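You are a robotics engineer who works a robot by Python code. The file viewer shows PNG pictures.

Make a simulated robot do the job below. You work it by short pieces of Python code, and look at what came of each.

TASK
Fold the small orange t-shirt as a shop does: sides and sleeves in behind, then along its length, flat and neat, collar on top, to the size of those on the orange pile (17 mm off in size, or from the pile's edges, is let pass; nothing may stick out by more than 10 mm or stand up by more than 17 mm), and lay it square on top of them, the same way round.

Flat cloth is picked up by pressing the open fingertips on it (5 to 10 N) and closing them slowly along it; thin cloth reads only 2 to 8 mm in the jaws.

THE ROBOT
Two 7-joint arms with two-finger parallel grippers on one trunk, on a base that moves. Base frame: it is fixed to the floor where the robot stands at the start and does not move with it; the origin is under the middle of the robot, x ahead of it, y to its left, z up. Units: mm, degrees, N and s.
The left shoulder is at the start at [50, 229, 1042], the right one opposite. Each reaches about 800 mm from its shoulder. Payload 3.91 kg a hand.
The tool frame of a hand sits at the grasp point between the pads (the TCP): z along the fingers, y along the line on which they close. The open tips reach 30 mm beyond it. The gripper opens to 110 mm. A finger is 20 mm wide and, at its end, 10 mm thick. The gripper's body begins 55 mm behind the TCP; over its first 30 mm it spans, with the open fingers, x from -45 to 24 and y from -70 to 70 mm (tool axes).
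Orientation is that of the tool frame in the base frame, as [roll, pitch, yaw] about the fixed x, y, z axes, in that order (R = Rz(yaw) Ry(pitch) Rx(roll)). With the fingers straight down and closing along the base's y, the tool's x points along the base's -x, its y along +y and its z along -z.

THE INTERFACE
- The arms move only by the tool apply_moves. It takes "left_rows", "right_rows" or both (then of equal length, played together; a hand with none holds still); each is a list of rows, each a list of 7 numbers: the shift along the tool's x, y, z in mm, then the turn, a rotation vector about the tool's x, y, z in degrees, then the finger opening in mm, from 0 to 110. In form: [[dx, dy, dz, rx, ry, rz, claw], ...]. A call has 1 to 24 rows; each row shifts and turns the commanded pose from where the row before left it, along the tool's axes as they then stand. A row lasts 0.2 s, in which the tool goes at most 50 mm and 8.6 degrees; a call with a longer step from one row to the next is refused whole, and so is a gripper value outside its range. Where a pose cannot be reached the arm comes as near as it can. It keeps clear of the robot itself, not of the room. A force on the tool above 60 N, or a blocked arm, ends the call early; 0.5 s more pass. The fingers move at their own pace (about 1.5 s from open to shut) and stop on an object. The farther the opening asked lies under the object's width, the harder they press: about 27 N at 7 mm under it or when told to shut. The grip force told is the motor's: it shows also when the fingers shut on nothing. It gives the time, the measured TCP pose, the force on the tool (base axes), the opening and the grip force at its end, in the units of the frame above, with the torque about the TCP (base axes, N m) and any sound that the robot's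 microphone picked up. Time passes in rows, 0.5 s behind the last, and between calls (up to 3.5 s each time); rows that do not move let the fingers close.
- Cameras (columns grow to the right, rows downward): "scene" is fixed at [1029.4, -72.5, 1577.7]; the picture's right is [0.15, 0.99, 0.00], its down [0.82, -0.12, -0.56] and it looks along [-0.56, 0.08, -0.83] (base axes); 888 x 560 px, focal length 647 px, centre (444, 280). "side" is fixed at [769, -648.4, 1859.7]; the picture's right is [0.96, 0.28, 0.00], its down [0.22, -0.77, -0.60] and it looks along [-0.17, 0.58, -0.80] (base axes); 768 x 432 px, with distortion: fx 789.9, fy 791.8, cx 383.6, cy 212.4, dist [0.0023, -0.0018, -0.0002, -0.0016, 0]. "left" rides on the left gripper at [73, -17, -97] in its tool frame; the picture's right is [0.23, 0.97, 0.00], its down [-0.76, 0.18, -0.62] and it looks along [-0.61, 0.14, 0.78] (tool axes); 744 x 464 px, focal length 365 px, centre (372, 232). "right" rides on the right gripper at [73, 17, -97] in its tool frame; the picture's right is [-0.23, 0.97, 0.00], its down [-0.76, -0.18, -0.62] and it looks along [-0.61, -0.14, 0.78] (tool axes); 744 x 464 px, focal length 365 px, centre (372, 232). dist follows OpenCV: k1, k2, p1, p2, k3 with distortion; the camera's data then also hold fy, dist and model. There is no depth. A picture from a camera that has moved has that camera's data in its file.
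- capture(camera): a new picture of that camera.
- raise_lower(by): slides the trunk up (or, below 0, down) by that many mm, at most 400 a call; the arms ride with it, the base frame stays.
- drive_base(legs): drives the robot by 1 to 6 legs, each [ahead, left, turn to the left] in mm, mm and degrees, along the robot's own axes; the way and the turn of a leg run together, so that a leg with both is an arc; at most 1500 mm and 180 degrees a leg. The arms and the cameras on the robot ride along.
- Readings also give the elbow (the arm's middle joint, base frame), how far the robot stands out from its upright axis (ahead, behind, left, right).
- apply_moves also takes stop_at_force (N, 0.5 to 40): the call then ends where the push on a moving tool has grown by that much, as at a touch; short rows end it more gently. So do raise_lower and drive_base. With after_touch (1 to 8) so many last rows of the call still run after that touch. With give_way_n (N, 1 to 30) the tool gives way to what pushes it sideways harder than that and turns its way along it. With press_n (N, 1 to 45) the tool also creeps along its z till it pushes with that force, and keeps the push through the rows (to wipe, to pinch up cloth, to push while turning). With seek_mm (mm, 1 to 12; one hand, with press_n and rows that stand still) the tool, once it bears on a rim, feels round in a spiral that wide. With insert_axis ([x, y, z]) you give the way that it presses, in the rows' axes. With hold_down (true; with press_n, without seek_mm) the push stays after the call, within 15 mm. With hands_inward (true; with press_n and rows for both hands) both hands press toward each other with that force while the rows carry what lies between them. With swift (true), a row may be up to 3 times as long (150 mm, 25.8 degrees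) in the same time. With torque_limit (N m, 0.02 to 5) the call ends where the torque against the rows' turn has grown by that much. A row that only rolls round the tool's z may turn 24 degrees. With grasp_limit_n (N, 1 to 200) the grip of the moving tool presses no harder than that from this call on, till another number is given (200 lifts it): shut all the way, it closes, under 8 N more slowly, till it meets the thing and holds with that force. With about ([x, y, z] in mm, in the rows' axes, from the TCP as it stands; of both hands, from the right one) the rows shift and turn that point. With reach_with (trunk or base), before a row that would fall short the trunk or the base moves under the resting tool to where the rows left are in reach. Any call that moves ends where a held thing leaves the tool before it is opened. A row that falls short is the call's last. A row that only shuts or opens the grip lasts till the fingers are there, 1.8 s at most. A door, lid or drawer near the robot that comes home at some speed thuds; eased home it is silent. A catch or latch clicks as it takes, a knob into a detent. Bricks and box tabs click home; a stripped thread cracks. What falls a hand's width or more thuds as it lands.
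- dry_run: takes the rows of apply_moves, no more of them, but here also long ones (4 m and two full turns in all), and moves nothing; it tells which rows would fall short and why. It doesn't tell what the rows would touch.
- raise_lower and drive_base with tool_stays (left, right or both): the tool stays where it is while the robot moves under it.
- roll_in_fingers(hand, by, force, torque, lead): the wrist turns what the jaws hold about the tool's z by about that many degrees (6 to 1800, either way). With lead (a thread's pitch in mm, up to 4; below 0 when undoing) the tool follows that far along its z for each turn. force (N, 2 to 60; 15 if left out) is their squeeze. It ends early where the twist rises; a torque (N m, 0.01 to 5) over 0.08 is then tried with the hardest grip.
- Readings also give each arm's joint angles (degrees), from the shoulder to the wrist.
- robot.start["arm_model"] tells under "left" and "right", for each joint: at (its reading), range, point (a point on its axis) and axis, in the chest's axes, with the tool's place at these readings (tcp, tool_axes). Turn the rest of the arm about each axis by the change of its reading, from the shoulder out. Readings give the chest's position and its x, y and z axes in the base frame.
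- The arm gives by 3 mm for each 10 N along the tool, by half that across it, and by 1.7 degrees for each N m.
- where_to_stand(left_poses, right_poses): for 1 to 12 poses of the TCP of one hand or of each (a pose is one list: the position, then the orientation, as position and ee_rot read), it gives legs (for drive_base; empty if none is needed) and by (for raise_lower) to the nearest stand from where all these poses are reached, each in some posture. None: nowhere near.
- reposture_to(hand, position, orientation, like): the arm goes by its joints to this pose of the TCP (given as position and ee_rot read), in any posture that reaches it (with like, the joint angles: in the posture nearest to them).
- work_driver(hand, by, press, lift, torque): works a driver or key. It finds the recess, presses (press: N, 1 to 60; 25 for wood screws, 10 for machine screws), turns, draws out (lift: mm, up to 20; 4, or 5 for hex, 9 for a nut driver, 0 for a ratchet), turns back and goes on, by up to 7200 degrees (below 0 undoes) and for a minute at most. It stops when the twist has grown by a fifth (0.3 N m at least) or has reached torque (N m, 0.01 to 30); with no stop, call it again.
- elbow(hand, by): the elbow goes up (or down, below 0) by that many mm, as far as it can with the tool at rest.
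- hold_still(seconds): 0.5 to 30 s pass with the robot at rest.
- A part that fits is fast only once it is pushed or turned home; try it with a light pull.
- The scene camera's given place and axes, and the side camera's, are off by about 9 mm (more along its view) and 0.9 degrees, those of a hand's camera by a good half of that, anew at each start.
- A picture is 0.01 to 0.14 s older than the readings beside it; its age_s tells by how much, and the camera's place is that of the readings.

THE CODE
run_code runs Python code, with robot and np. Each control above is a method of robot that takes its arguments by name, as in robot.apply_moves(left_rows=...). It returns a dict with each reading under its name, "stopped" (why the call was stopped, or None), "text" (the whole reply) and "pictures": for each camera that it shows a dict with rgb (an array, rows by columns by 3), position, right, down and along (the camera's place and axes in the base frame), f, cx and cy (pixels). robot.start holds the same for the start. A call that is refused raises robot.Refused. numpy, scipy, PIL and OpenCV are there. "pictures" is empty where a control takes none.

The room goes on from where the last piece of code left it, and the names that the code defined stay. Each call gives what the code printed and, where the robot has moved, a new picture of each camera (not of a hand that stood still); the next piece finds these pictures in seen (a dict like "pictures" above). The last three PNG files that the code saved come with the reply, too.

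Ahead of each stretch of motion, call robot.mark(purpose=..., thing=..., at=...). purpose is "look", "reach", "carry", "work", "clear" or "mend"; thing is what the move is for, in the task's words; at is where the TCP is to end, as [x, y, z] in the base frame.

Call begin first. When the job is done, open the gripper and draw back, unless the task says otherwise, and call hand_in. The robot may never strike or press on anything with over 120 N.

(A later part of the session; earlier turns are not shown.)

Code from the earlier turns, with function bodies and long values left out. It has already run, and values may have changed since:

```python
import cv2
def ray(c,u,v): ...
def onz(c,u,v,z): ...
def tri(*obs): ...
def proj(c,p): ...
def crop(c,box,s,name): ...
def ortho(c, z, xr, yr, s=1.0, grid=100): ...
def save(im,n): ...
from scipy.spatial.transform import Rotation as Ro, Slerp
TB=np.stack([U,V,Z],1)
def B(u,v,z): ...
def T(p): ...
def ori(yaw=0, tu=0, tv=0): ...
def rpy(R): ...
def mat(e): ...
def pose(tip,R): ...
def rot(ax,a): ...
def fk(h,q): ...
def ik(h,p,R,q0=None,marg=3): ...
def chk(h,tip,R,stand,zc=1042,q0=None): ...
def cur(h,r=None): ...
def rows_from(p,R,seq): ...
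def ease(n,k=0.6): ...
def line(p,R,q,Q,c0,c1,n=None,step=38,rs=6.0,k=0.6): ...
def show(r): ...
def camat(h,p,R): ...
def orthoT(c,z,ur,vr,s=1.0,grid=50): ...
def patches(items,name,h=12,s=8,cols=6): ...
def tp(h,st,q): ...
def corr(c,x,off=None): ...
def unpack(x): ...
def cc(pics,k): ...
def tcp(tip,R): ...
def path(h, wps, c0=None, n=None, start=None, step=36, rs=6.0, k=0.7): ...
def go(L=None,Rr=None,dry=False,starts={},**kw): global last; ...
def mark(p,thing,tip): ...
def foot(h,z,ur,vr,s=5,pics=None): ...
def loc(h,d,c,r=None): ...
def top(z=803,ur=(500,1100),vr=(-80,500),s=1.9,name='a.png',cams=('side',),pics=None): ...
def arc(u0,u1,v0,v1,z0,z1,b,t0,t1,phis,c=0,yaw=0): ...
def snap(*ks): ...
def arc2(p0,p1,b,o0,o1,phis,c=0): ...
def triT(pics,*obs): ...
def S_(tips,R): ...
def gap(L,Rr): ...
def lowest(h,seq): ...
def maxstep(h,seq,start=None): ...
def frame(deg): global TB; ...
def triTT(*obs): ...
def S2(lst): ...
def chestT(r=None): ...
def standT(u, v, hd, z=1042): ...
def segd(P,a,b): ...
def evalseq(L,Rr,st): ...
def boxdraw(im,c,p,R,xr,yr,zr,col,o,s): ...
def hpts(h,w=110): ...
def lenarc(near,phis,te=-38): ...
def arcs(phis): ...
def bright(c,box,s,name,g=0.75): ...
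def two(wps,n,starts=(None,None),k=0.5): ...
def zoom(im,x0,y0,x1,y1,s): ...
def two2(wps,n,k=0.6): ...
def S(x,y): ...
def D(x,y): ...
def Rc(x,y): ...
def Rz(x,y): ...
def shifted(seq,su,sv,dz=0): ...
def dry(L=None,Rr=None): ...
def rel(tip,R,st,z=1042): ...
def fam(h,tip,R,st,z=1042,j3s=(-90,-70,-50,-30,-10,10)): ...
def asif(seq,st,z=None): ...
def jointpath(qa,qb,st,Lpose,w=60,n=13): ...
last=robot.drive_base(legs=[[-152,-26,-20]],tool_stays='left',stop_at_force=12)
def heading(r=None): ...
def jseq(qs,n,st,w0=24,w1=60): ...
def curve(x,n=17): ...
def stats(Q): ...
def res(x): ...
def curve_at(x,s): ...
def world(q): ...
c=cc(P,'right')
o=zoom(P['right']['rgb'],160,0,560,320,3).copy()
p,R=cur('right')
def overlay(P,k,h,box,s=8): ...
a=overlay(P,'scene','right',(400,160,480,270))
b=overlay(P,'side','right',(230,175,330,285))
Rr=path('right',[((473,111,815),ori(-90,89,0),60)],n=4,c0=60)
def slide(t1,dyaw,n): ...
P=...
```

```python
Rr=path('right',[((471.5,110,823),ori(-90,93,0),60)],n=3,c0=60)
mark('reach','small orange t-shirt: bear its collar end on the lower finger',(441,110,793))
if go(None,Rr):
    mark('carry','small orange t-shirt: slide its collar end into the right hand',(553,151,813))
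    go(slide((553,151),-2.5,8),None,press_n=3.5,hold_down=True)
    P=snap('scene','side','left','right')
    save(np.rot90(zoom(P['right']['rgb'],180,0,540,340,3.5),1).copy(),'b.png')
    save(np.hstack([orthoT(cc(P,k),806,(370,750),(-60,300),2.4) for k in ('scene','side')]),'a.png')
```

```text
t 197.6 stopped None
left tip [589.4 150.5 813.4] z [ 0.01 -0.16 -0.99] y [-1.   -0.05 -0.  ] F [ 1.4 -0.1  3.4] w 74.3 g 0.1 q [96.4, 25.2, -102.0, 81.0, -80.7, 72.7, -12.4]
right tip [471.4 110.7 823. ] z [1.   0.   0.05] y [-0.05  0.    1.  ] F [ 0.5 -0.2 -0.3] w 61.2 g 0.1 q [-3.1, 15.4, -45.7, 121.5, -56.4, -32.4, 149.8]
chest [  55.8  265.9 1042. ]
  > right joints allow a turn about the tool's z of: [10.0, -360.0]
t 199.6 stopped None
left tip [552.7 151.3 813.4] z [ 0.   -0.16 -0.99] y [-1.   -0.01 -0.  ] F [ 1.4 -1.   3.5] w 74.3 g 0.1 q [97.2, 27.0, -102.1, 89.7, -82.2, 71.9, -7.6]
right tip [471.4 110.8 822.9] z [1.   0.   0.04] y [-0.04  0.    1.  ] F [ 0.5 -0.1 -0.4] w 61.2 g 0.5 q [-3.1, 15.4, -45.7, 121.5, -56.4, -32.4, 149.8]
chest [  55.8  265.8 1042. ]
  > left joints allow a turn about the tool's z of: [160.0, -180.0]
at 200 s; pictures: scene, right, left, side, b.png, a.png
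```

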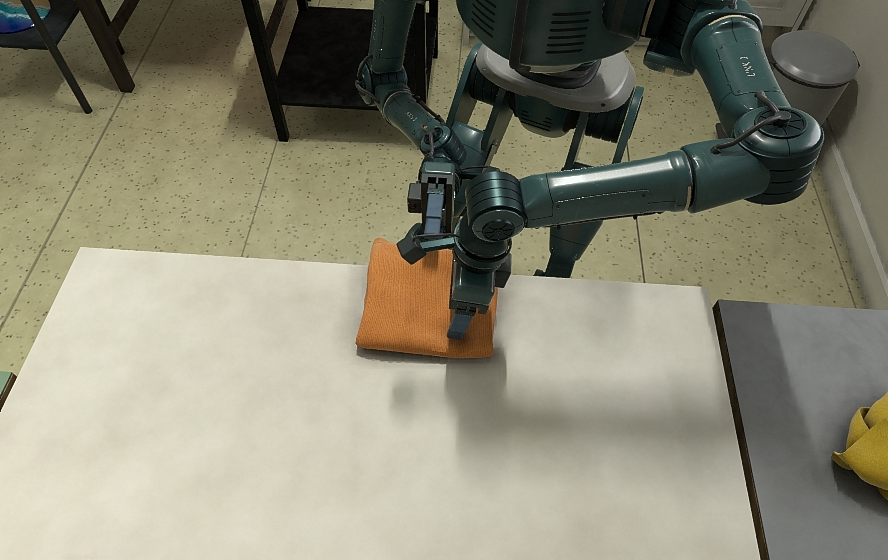

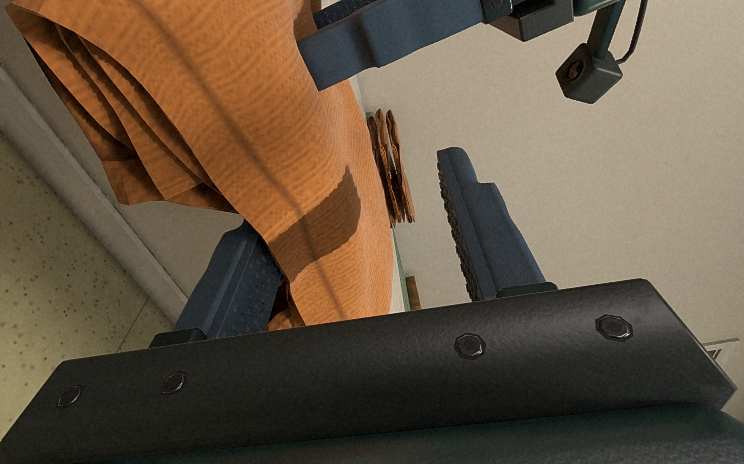

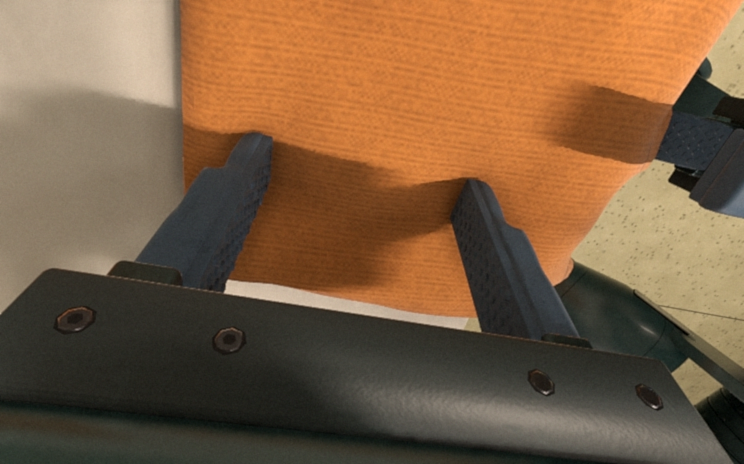

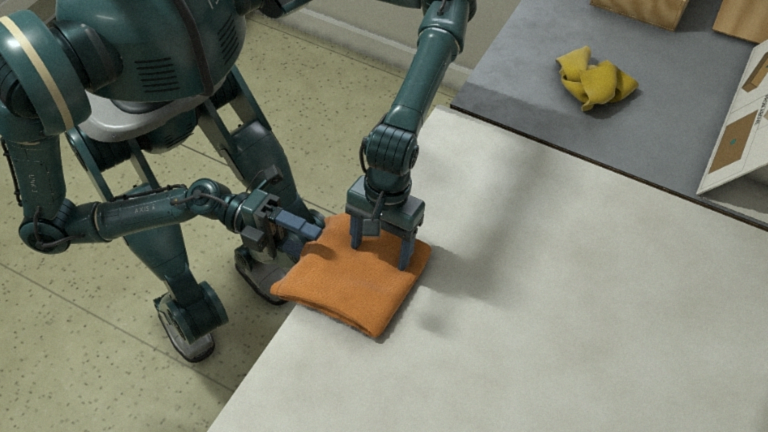

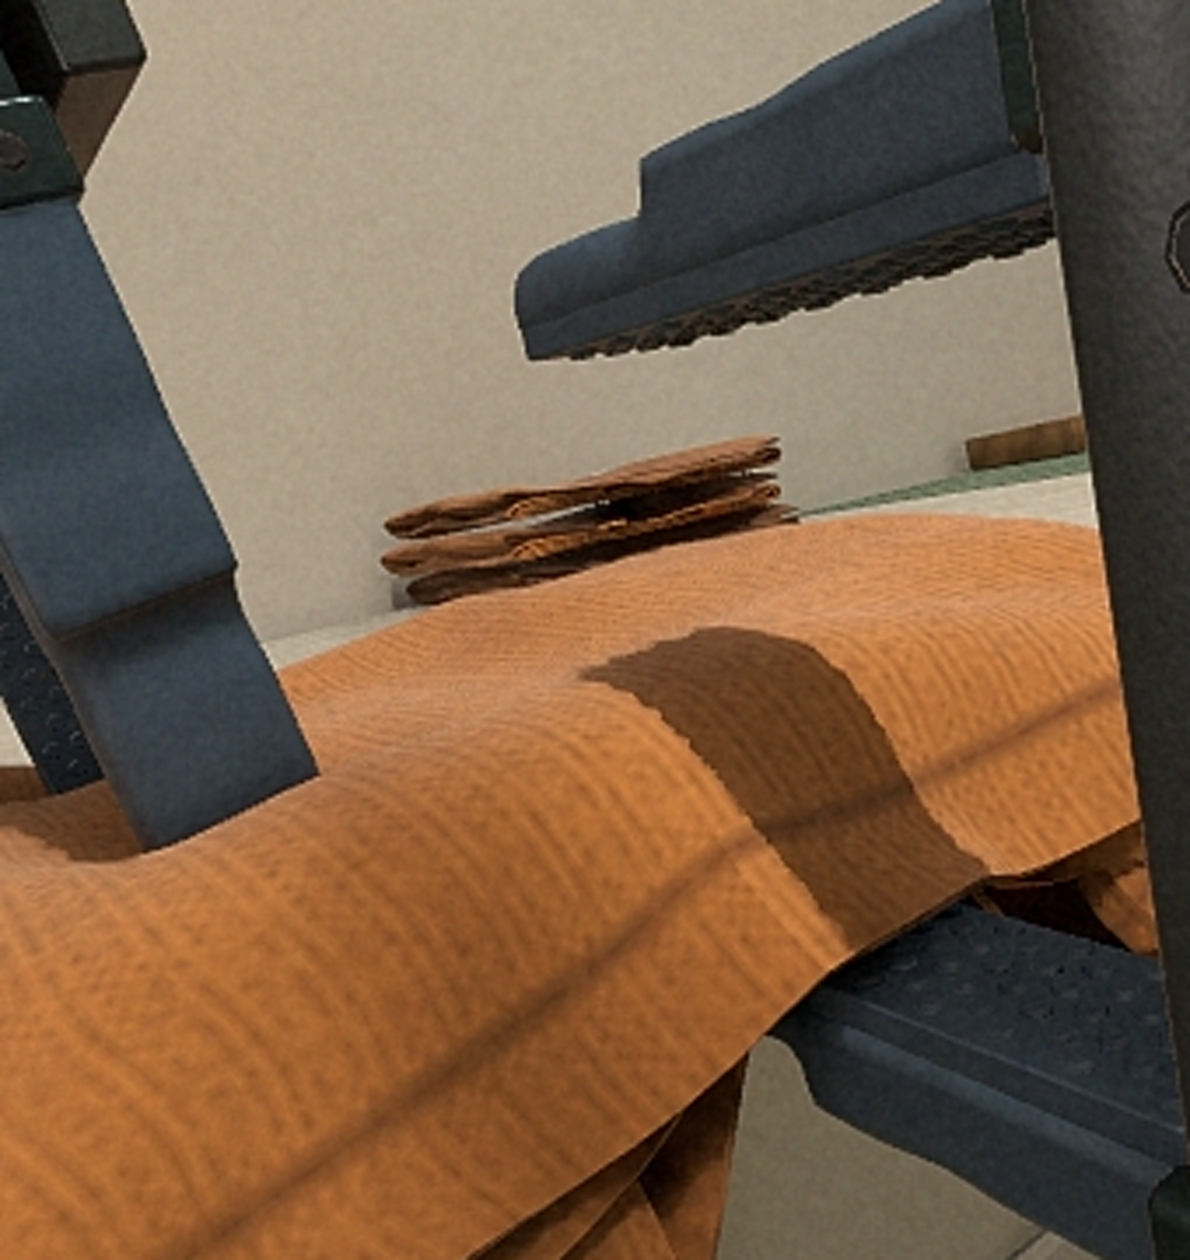

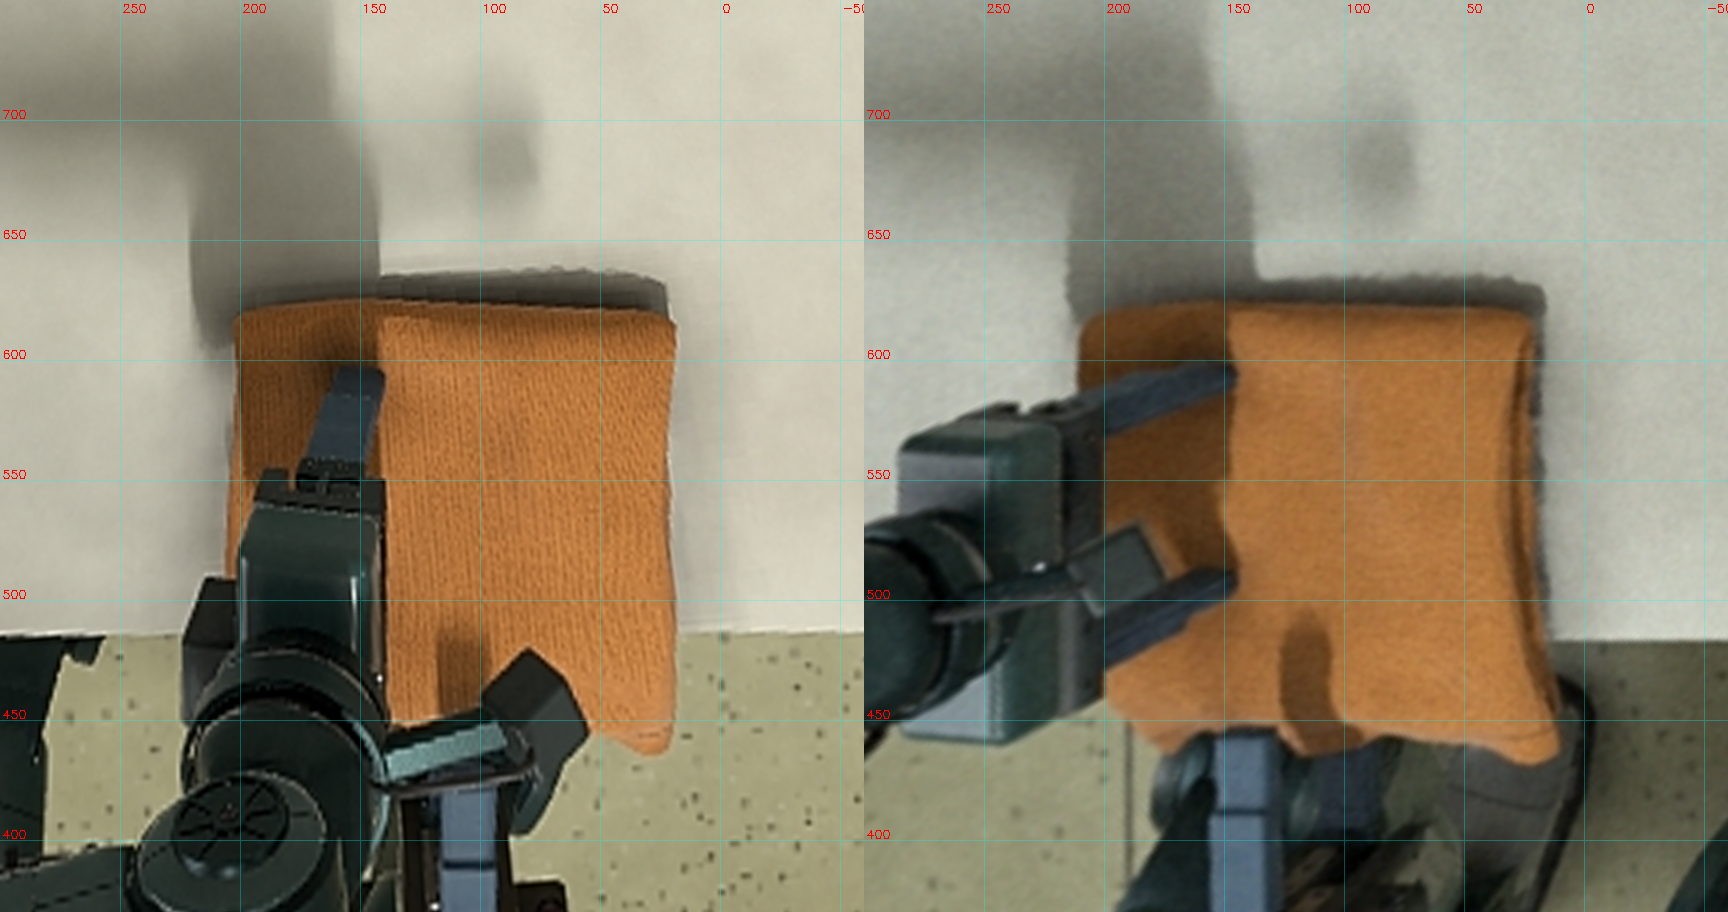

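```python
def low(u,zp,w,tu=90,v=110): # lower pad's tip at (u,zp)
    R=ori(-90,tu,0);up=TB.T@R[:,1];return (tcp(np.array([u,v,zp])+up*w/2,R),R,w)
Rr=[low(*a) for a in[(468,790,64,92),(464,783,71,92),(461,774,80,91),(460,764,90,91),(461,754,99,90),(463,744,106,90),(466,736,110,90),(469,730,110,90),(470,728,110,90)]]
print(maxstep('right',Rr),gap([(*cur('left'),76)]*len(Rr),Rr))
test=Rr+[low(500,728,110,90),low(470,760,90,90),low(458,800,10,90)]
print(dry(None,test))
mark('mend','small orange t-shirt: let the curled collar hang straight',(440,110,753))
if go(None,Rr):
    P=snap('scene','side','left','right')
    save(np.rot90(zoom(P['right']['rgb'],100,0,540,340,3),1).copy(),'b.png')
    save(zoom(P['side']['rgb'],230,180,450,350,5),'a.png')
```

```text
(np.float64(6.8), np.float64(1.0)) [42. 45. 47. 48. 46. 44. 42. 38. 37.]
every row is in reach
t 201.9 stopped None
left tip [552.6 151.3 813.3] z [ 0.   -0.16 -0.99] y [-1.   -0.01  0.  ] F [ 1.  -0.8  3.6] w 74.3 g 0.1 q [97.2, 27.0, -102.1, 89.7, -82.2, 71.9, -7.7]
right tip [470.6 110.1 782.8] z [ 1.   -0.01  0.01] y [-0.01 -0.    1.  ] F [ 0.1 -0.2  0. ] w 109.9 g 0.0 q [-7.0, 13.6, -43.2, 116.4, -62.5, -27.7, 154.9]
chest [  55.9  265.8 1042.2]
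  > right joints allow a turn about the tool's z of: [0.0, -360.0]
at 203 s; pictures: scene, right, side, b.png, a.png
```

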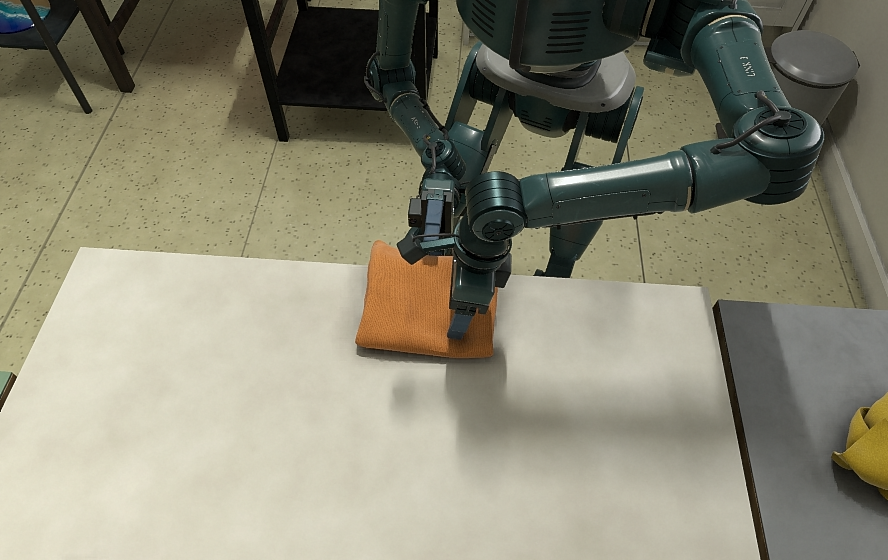

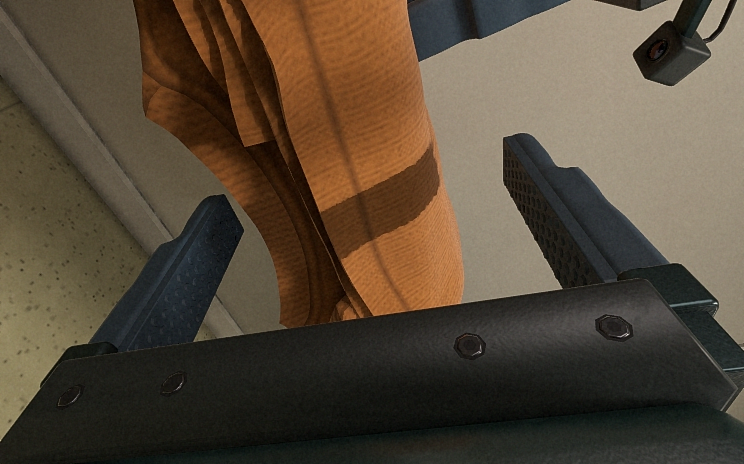

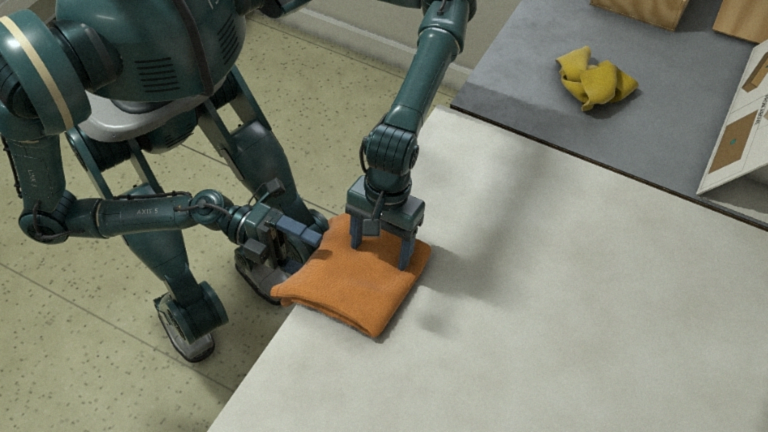

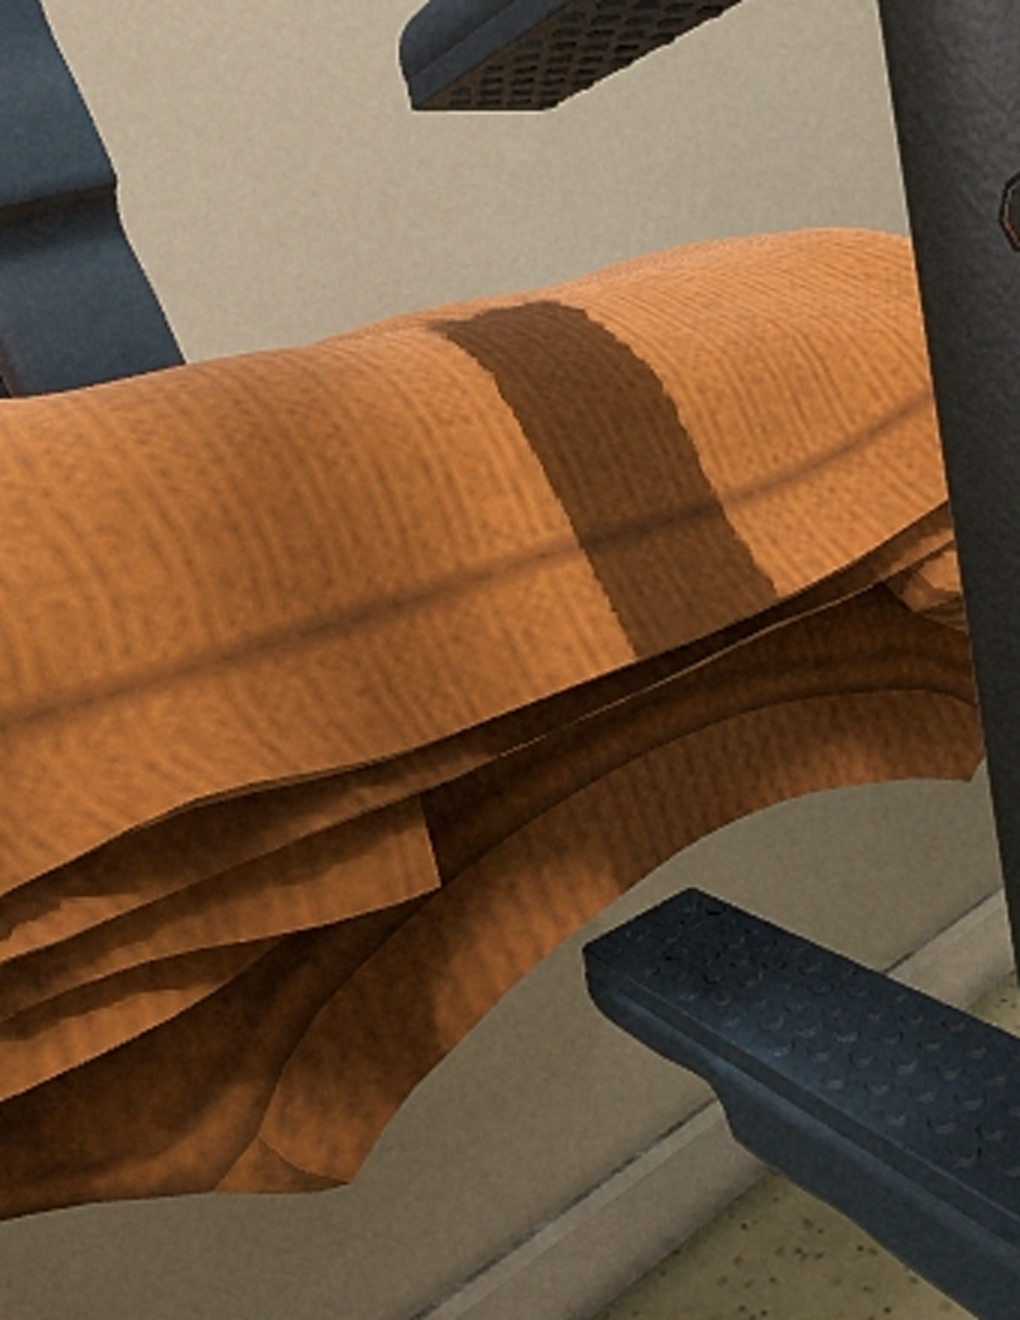

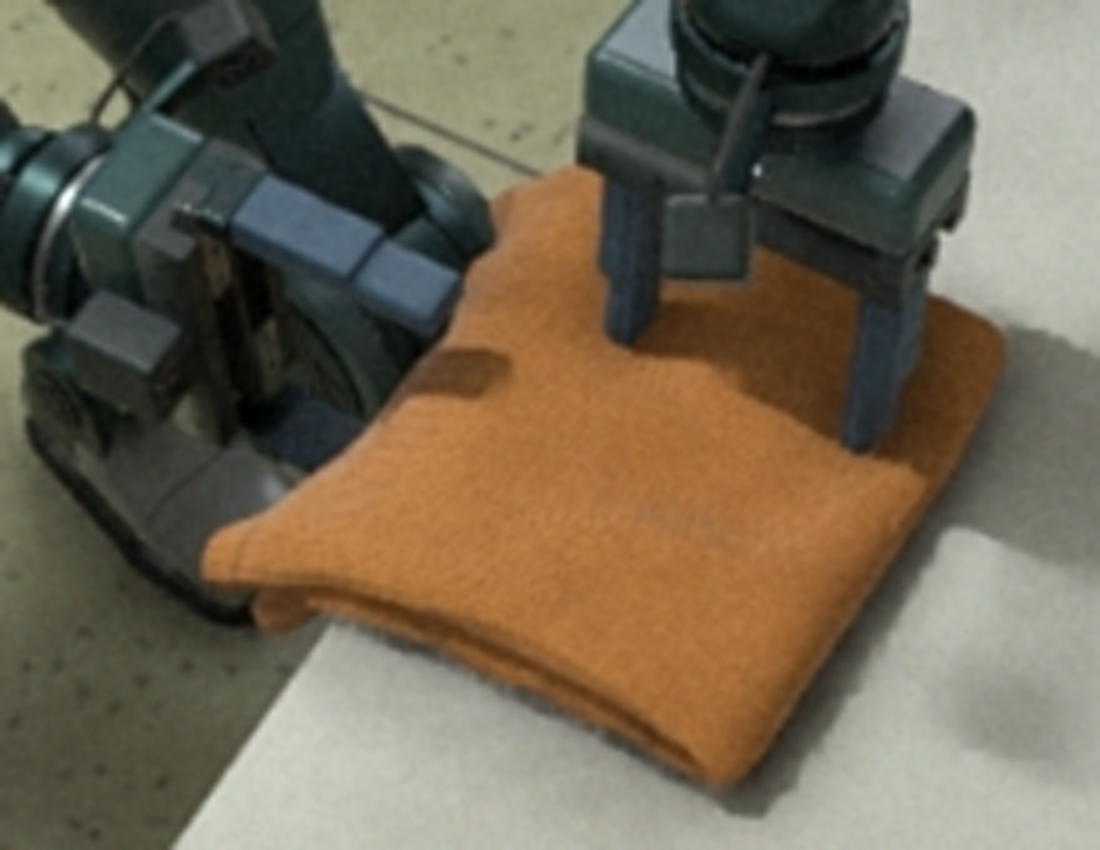

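```python
P21=P
c=cc(P,'right');print(T(c['position']))
def onv(c,x,y,v):
    o,d=ray(c,x,y);o=T(o);d=TB.T@d;return (o+d*(v-o[1])/d[1]).round(1)
print('neck edge pts')
for x,y in[(143,116),(190,158),(225,184),(250,214),(268,248),(278,290),(280,323)]:
    print((x,y),[onv(c,x,y,v)[[0,2]].tolist() for v in(162,140,125,110,95,80,58)])
print('hem edge',onv(c,320,212,120),onv(c,341,258,100))
o=P['right']['rgb'].copy();o=zoom(o,100,0,540,340,3).copy()
for u in range(430,490,10):
  for z in range(720,830,10):
    x,y=proj(c,B(u,110,z))[0];X,Y=int((x+.5-100)*3),int((y+.5)*3);cv2.circle(o,(X,Y),3,(0,255,255) if u!=480 else (255,0,0),-1)
    if z%20==0 and u in(430,480): cv2.putText(o,f'{u},{z}',(X+3,Y-3),0,0.45,(255,255,255),1)
save(o,'a.png')
```

```text
[344.3  182.66 802.5 ]
neck edge pts
(143, 116) [[436.9, 738.3], [535.6, 669.9], [602.8, 623.3], [670.1, 576.7], [737.3, 530.0], [804.6, 483.4], [903.2, 415.0]]
(190, 158) [[400.6, 767.0], [460.5, 729.1], [501.3, 703.3], [542.1, 677.5], [583.0, 651.8], [623.8, 626.0], [683.7, 588.1]]
(225, 184) [[388.0, 777.6], [434.6, 751.0], [466.4, 732.9], [498.1, 714.8], [529.9, 696.7], [561.6, 678.6], [608.2, 652.0]]
(250, 214) [[378.9, 783.7], [415.8, 763.8], [440.9, 750.2], [466.1, 736.6], [491.2, 723.0], [516.4, 709.3], [553.2, 689.4]]
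(268, 248) [[371.9, 787.6], [401.2, 771.8], [421.3, 760.9], [441.3, 750.1], [461.3, 739.3], [481.3, 728.5], [510.7, 712.7]]
(278, 290) [[365.8, 789.9], [388.6, 776.6], [404.2, 767.4], [419.8, 758.3], [435.4, 749.2], [451.0, 740.1], [473.9, 726.7]]
(280, 323) [[362.2, 790.9], [381.2, 778.5], [394.1, 770.0], [407.1, 761.5], [420.1, 753.1], [433.0, 744.6], [452.0, 732.2]]
hem edge [442.3 120.  772. ] [441.2 100.  773.7]
at 203 s; pictures: a.png
```

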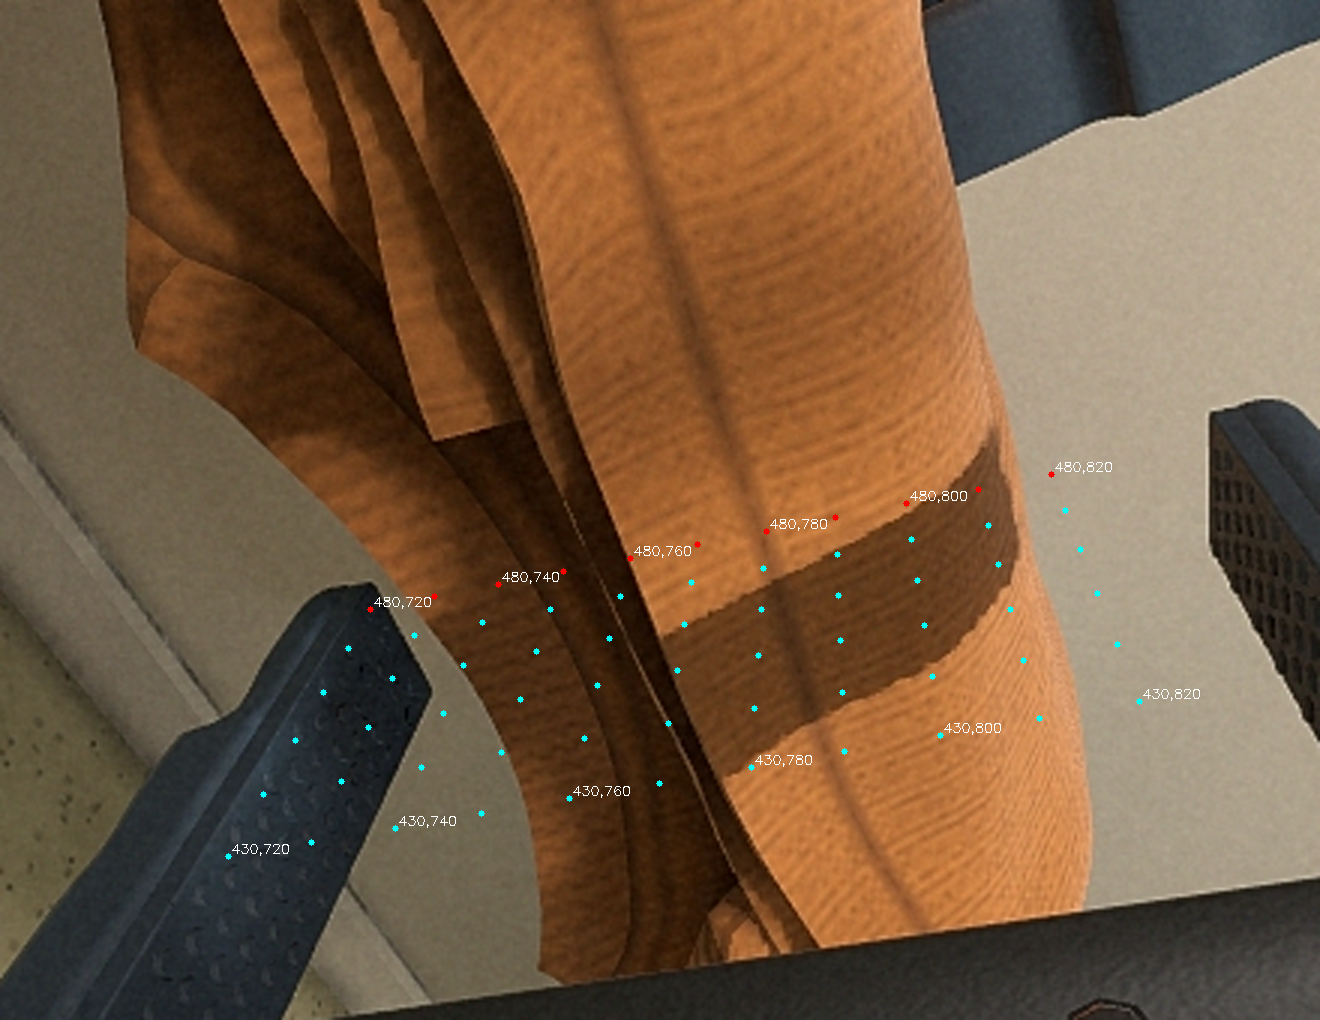

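```python
Rr=[low(*a) for a in[(480,730,110),(492,733,110),(499,738,110),(499,744,110),(494,748,110),(488,753,110),(482,758,110),(476,764,110),(471,770,108),(467,777,100),(464,784,90),(462,790,79),(460.5,795,68),(460,798,57),(460,799,48),(460,799,44)]]
g=gap([(*cur('left'),76)]*len(Rr),Rr);print(maxstep('right',Rr),g)
mark('reach','small orange t-shirt: scoop up its collar end',(430,110,791))
if g.min()>=14 and go(None,Rr):
    P=snap('scene','side','left','right')
    save(np.rot90(zoom(P['right']['rgb'],100,0,540,340,3),1).copy(),'b.png')
    save(np.hstack([orthoT(cc(P,k),806,(370,750),(-60,300),2.4) for k in ('scene','side')]),'a.png')
```

```text
(np.float64(12.4), np.float64(0.7)) [30. 26. 27. 27. 28. 31. 31. 28. 28. 31. 34. 38. 42. 46. 46. 45.]
t 206.0 stopped None
left tip [552.5 151.4 813.3] z [ 0.   -0.16 -0.99] y [-1.   -0.01  0.  ] F [ 1.1 -0.8  3.6] w 74.3 g 0.0 q [97.2, 27.0, -102.1, 89.7, -82.2, 71.9, -7.7]
right tip [459.4 110.1 820.7] z [ 1.    0.   -0.01] y [0.01 0.   1.  ] F [ 0.  -0.5 -0.1] w 43.9 g 0.0 q [-4.0, 16.9, -46.3, 124.7, -51.1, -35.8, 145.0]
chest [  55.8  265.8 1042.3]
  > right joints allow a turn about the tool's z of: [10.0, -360.0]
at 206 s; pictures: scene, right, side, b.png, a.png
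```

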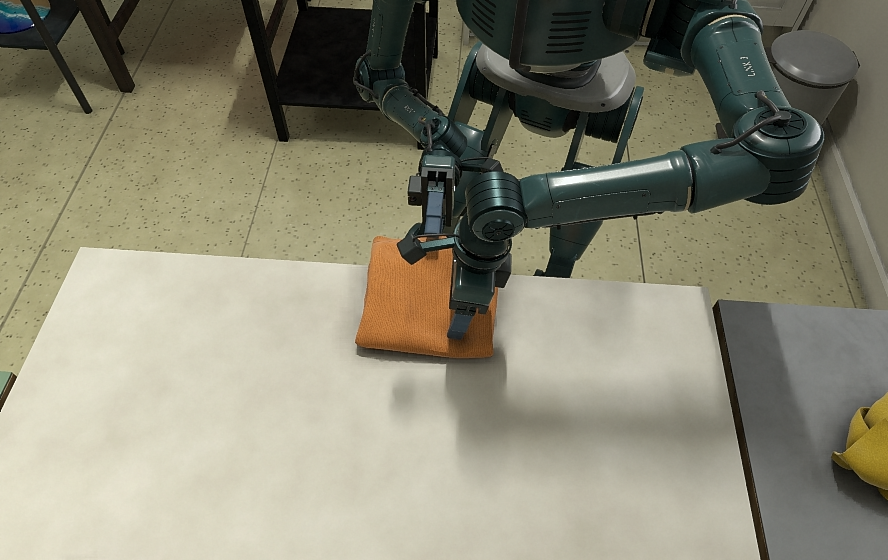

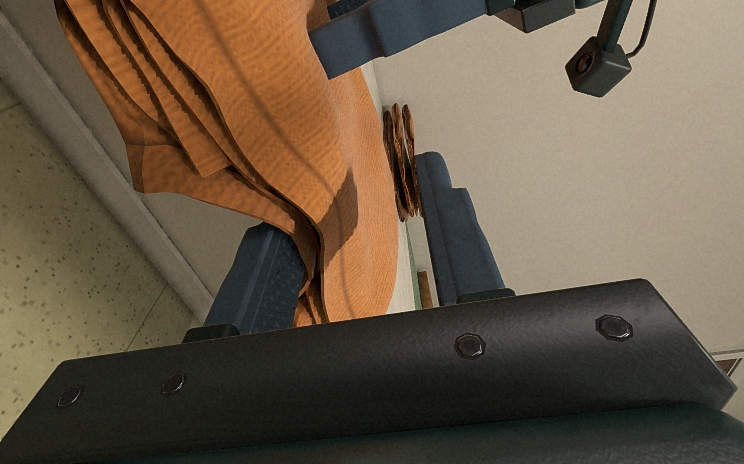

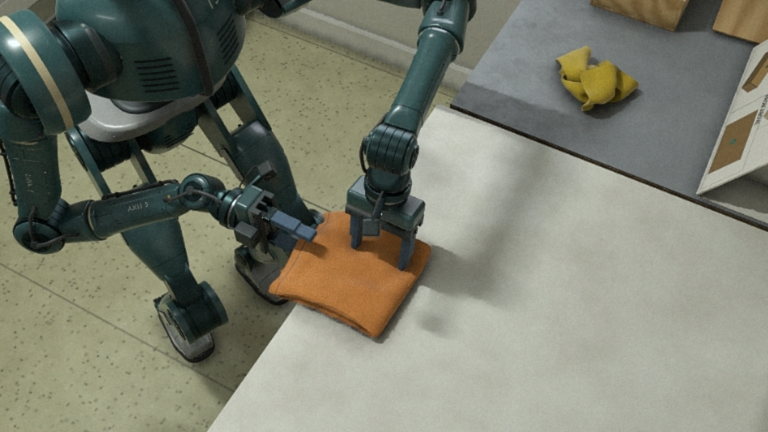

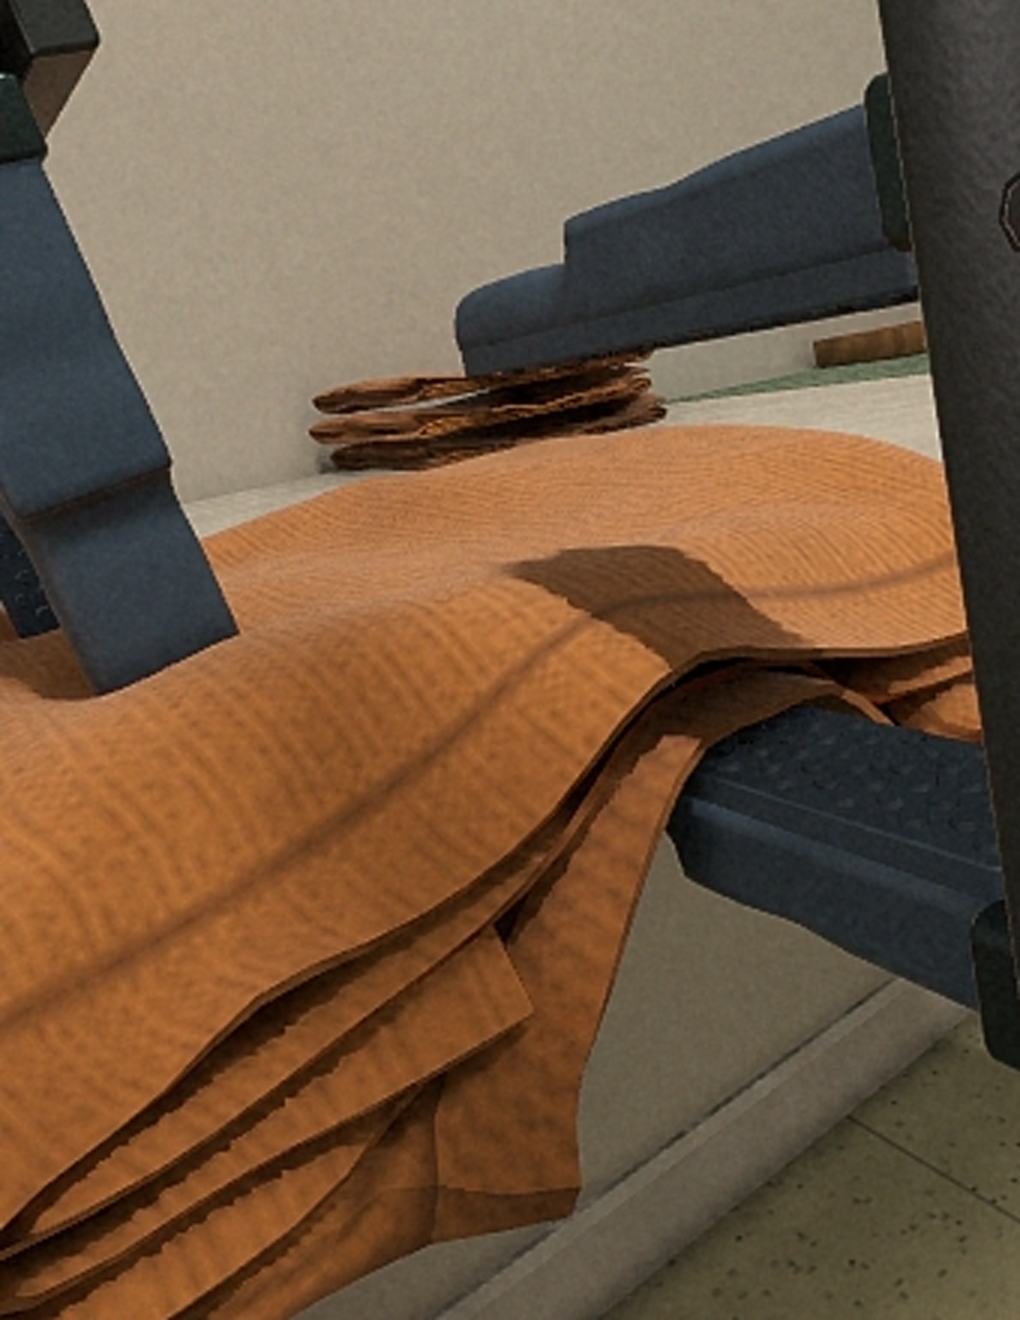

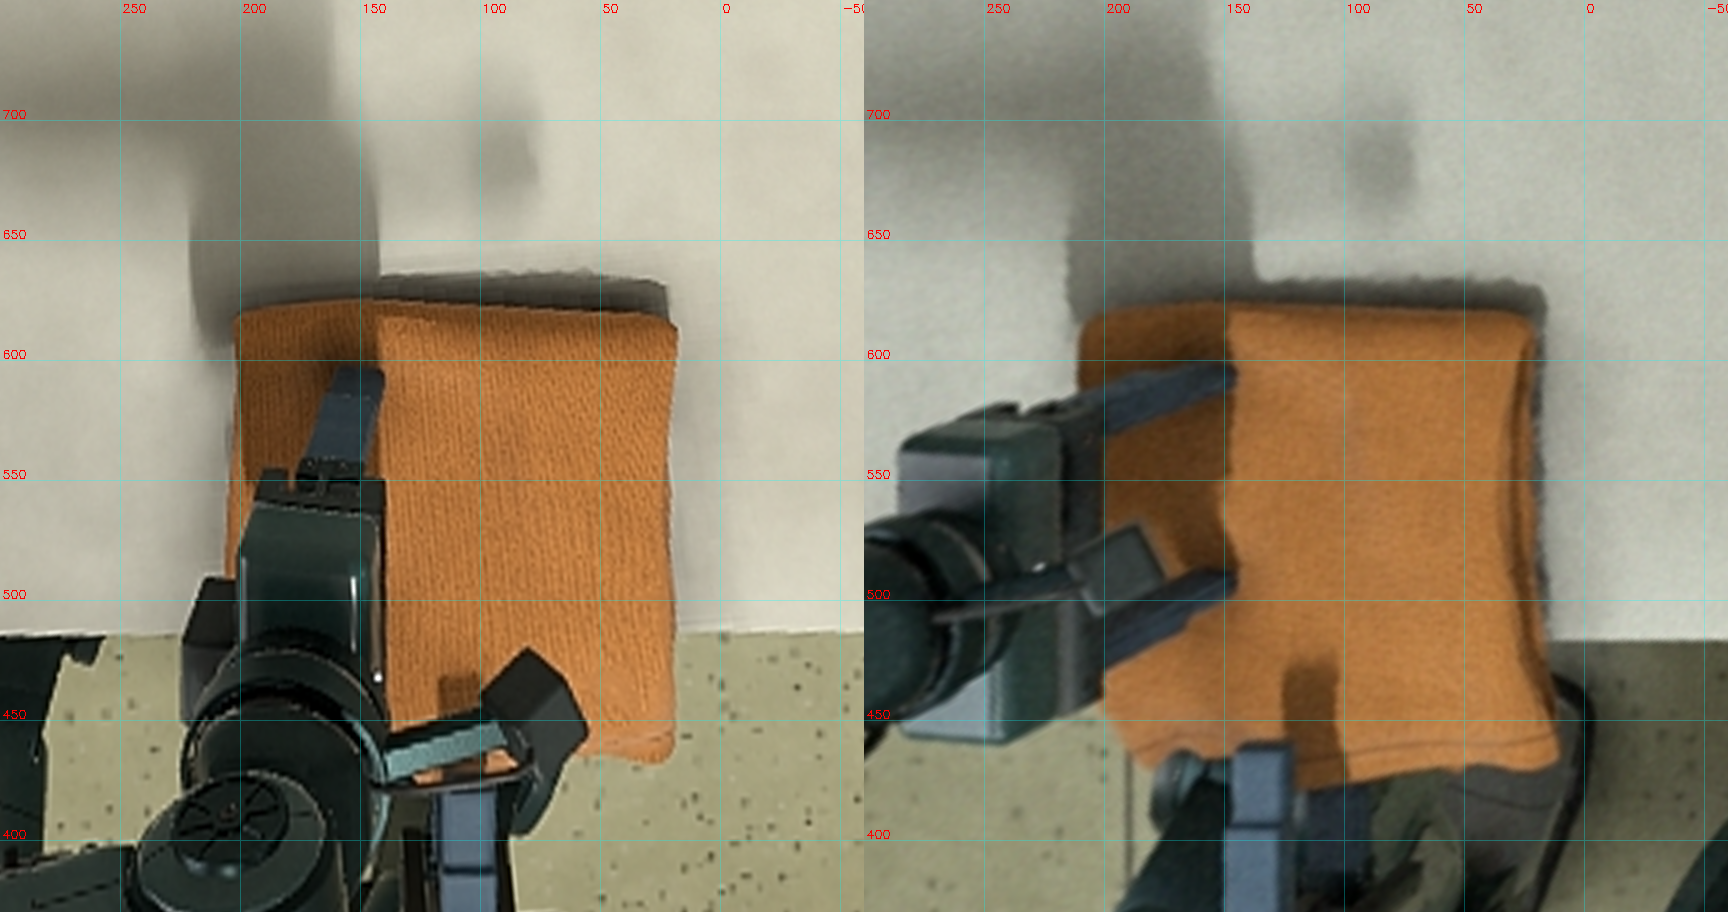

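```python
P22=P;c=cc(P,'right')
o=zoom(P['right']['rgb'],200,160,360,330,7).copy()
for u in range(400,470,10):
  for v in(100,120):
    x,y=proj(c,B(u,v,798.8))[0];X,Y=int((x+.5-200)*7),int((y+.5-160)*7);cv2.circle(o,(X,Y),3,(0,255,255),-1);cv2.putText(o,f'{u}',(X+3,Y-3),0,0.5,(255,255,255),1)
o2=np.clip(o.astype(float)*1.5,0,255).astype(np.uint8)
save(np.rot90(o2,1).copy(),'a.png')
save(zoom(P['side']['rgb'],250,190,400,330,7),'b.png')
Pl=snap('left');save(Pl['left']['rgb'],'c.png')
```

```text
at 206 s; pictures: a.png, b.png, c.png
```

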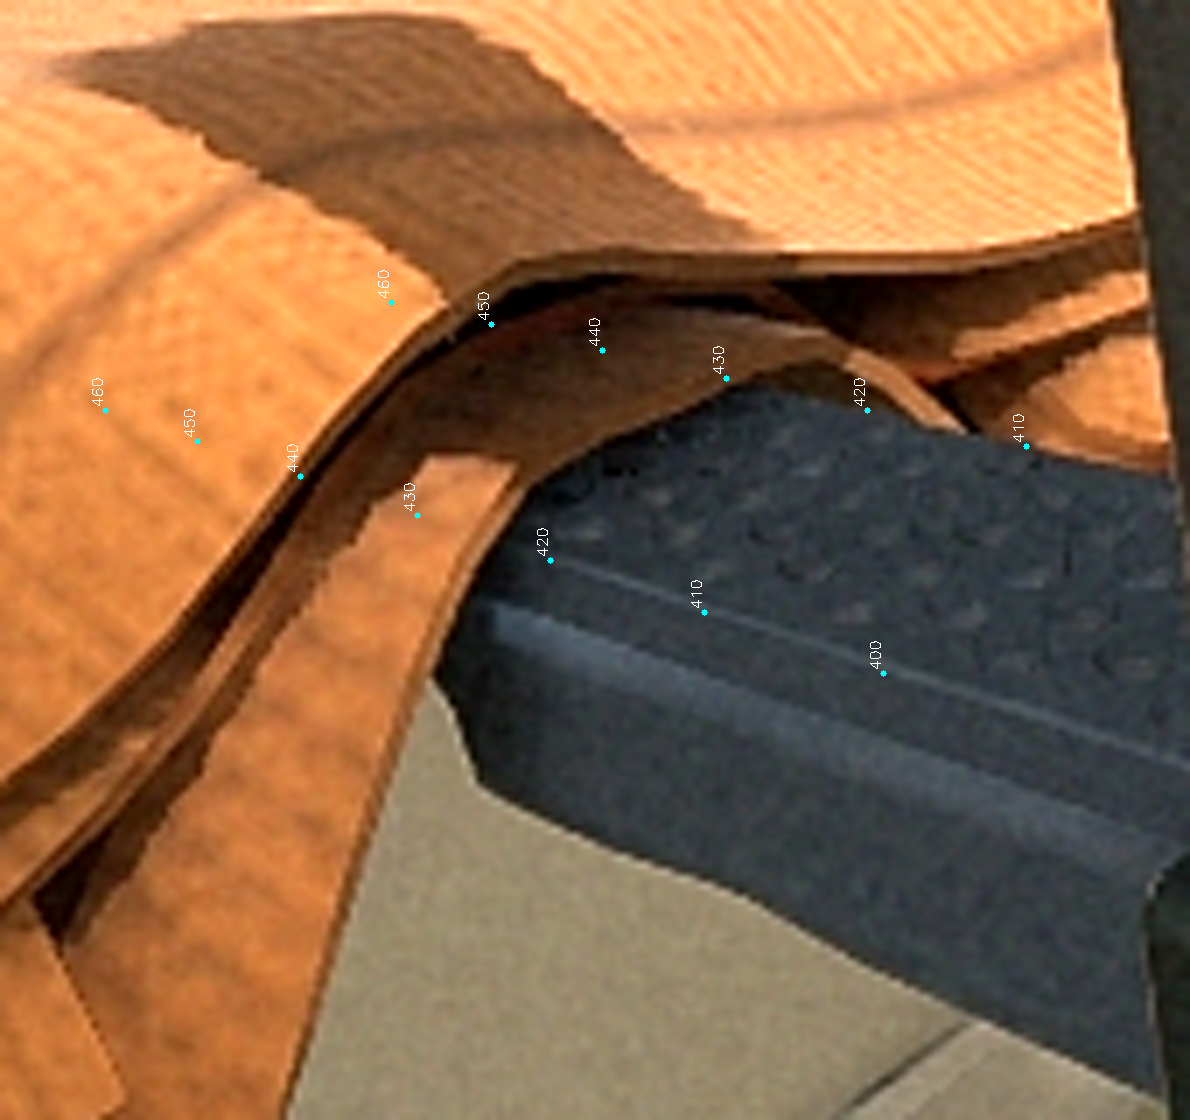

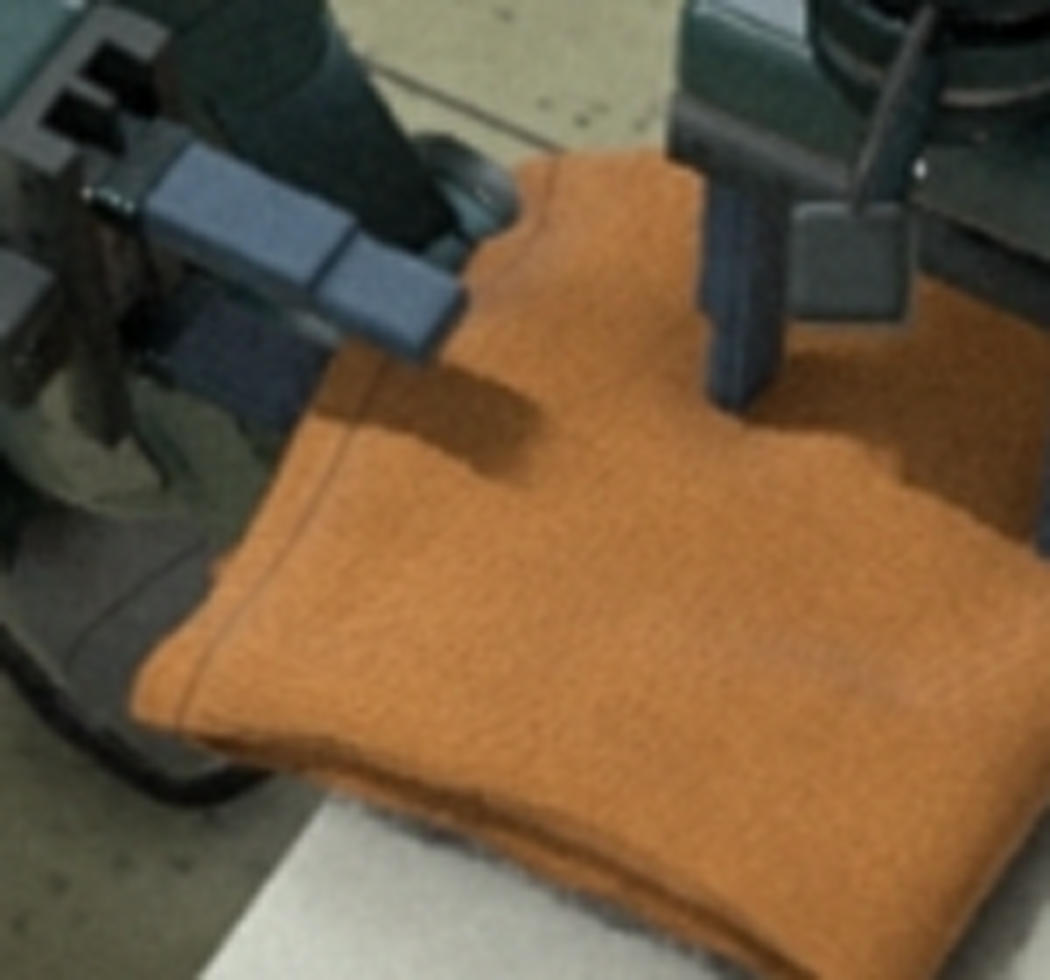

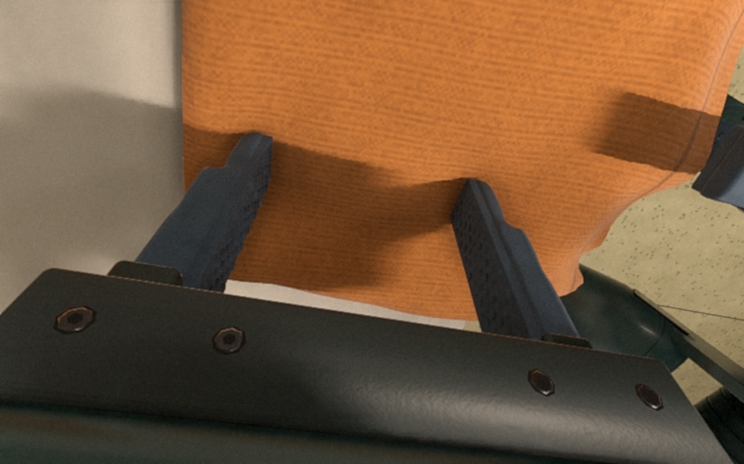

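```python
Rr=[low(*a) for a in[(458.5,799,34),(457.5,799,24),(457,799,15),(457,799,8)]]
p,R,_=low(457,799,5);Rr+=[(p,R,0)]*2
mark('reach','small orange t-shirt: grip its collar end',(427,110,772))
if go(None,Rr):
    P=snap('scene','side','left','right')
    save(np.rot90(zoom(P['right']['rgb'],140,0,540,340,3),1).copy(),'b.png')
```

```text
t 207.4 stopped None
left tip [552.5 151.4 813.3] z [ 0.   -0.16 -0.99] y [-1.   -0.01  0.  ] F [ 1.  -0.8  3.6] w 74.3 g 0.1 q [97.2, 27.0, -102.1, 89.7, -82.2, 71.9, -7.7]
right tip [457.  109.4 801.8] z [1. 0. 0.] y [-0. -0.  1.] F [ 0.5 -0.6 -0.3] w 4.6 g 19.6 q [-7.1, 16.0, -44.5, 121.9, -56.6, -31.1, 149.2]
chest [  55.8  265.8 1042.3]
  > right joints allow a turn about the tool's z of: [0.0, -360.0]
at 208 s; pictures: scene, right, side, b.png
```

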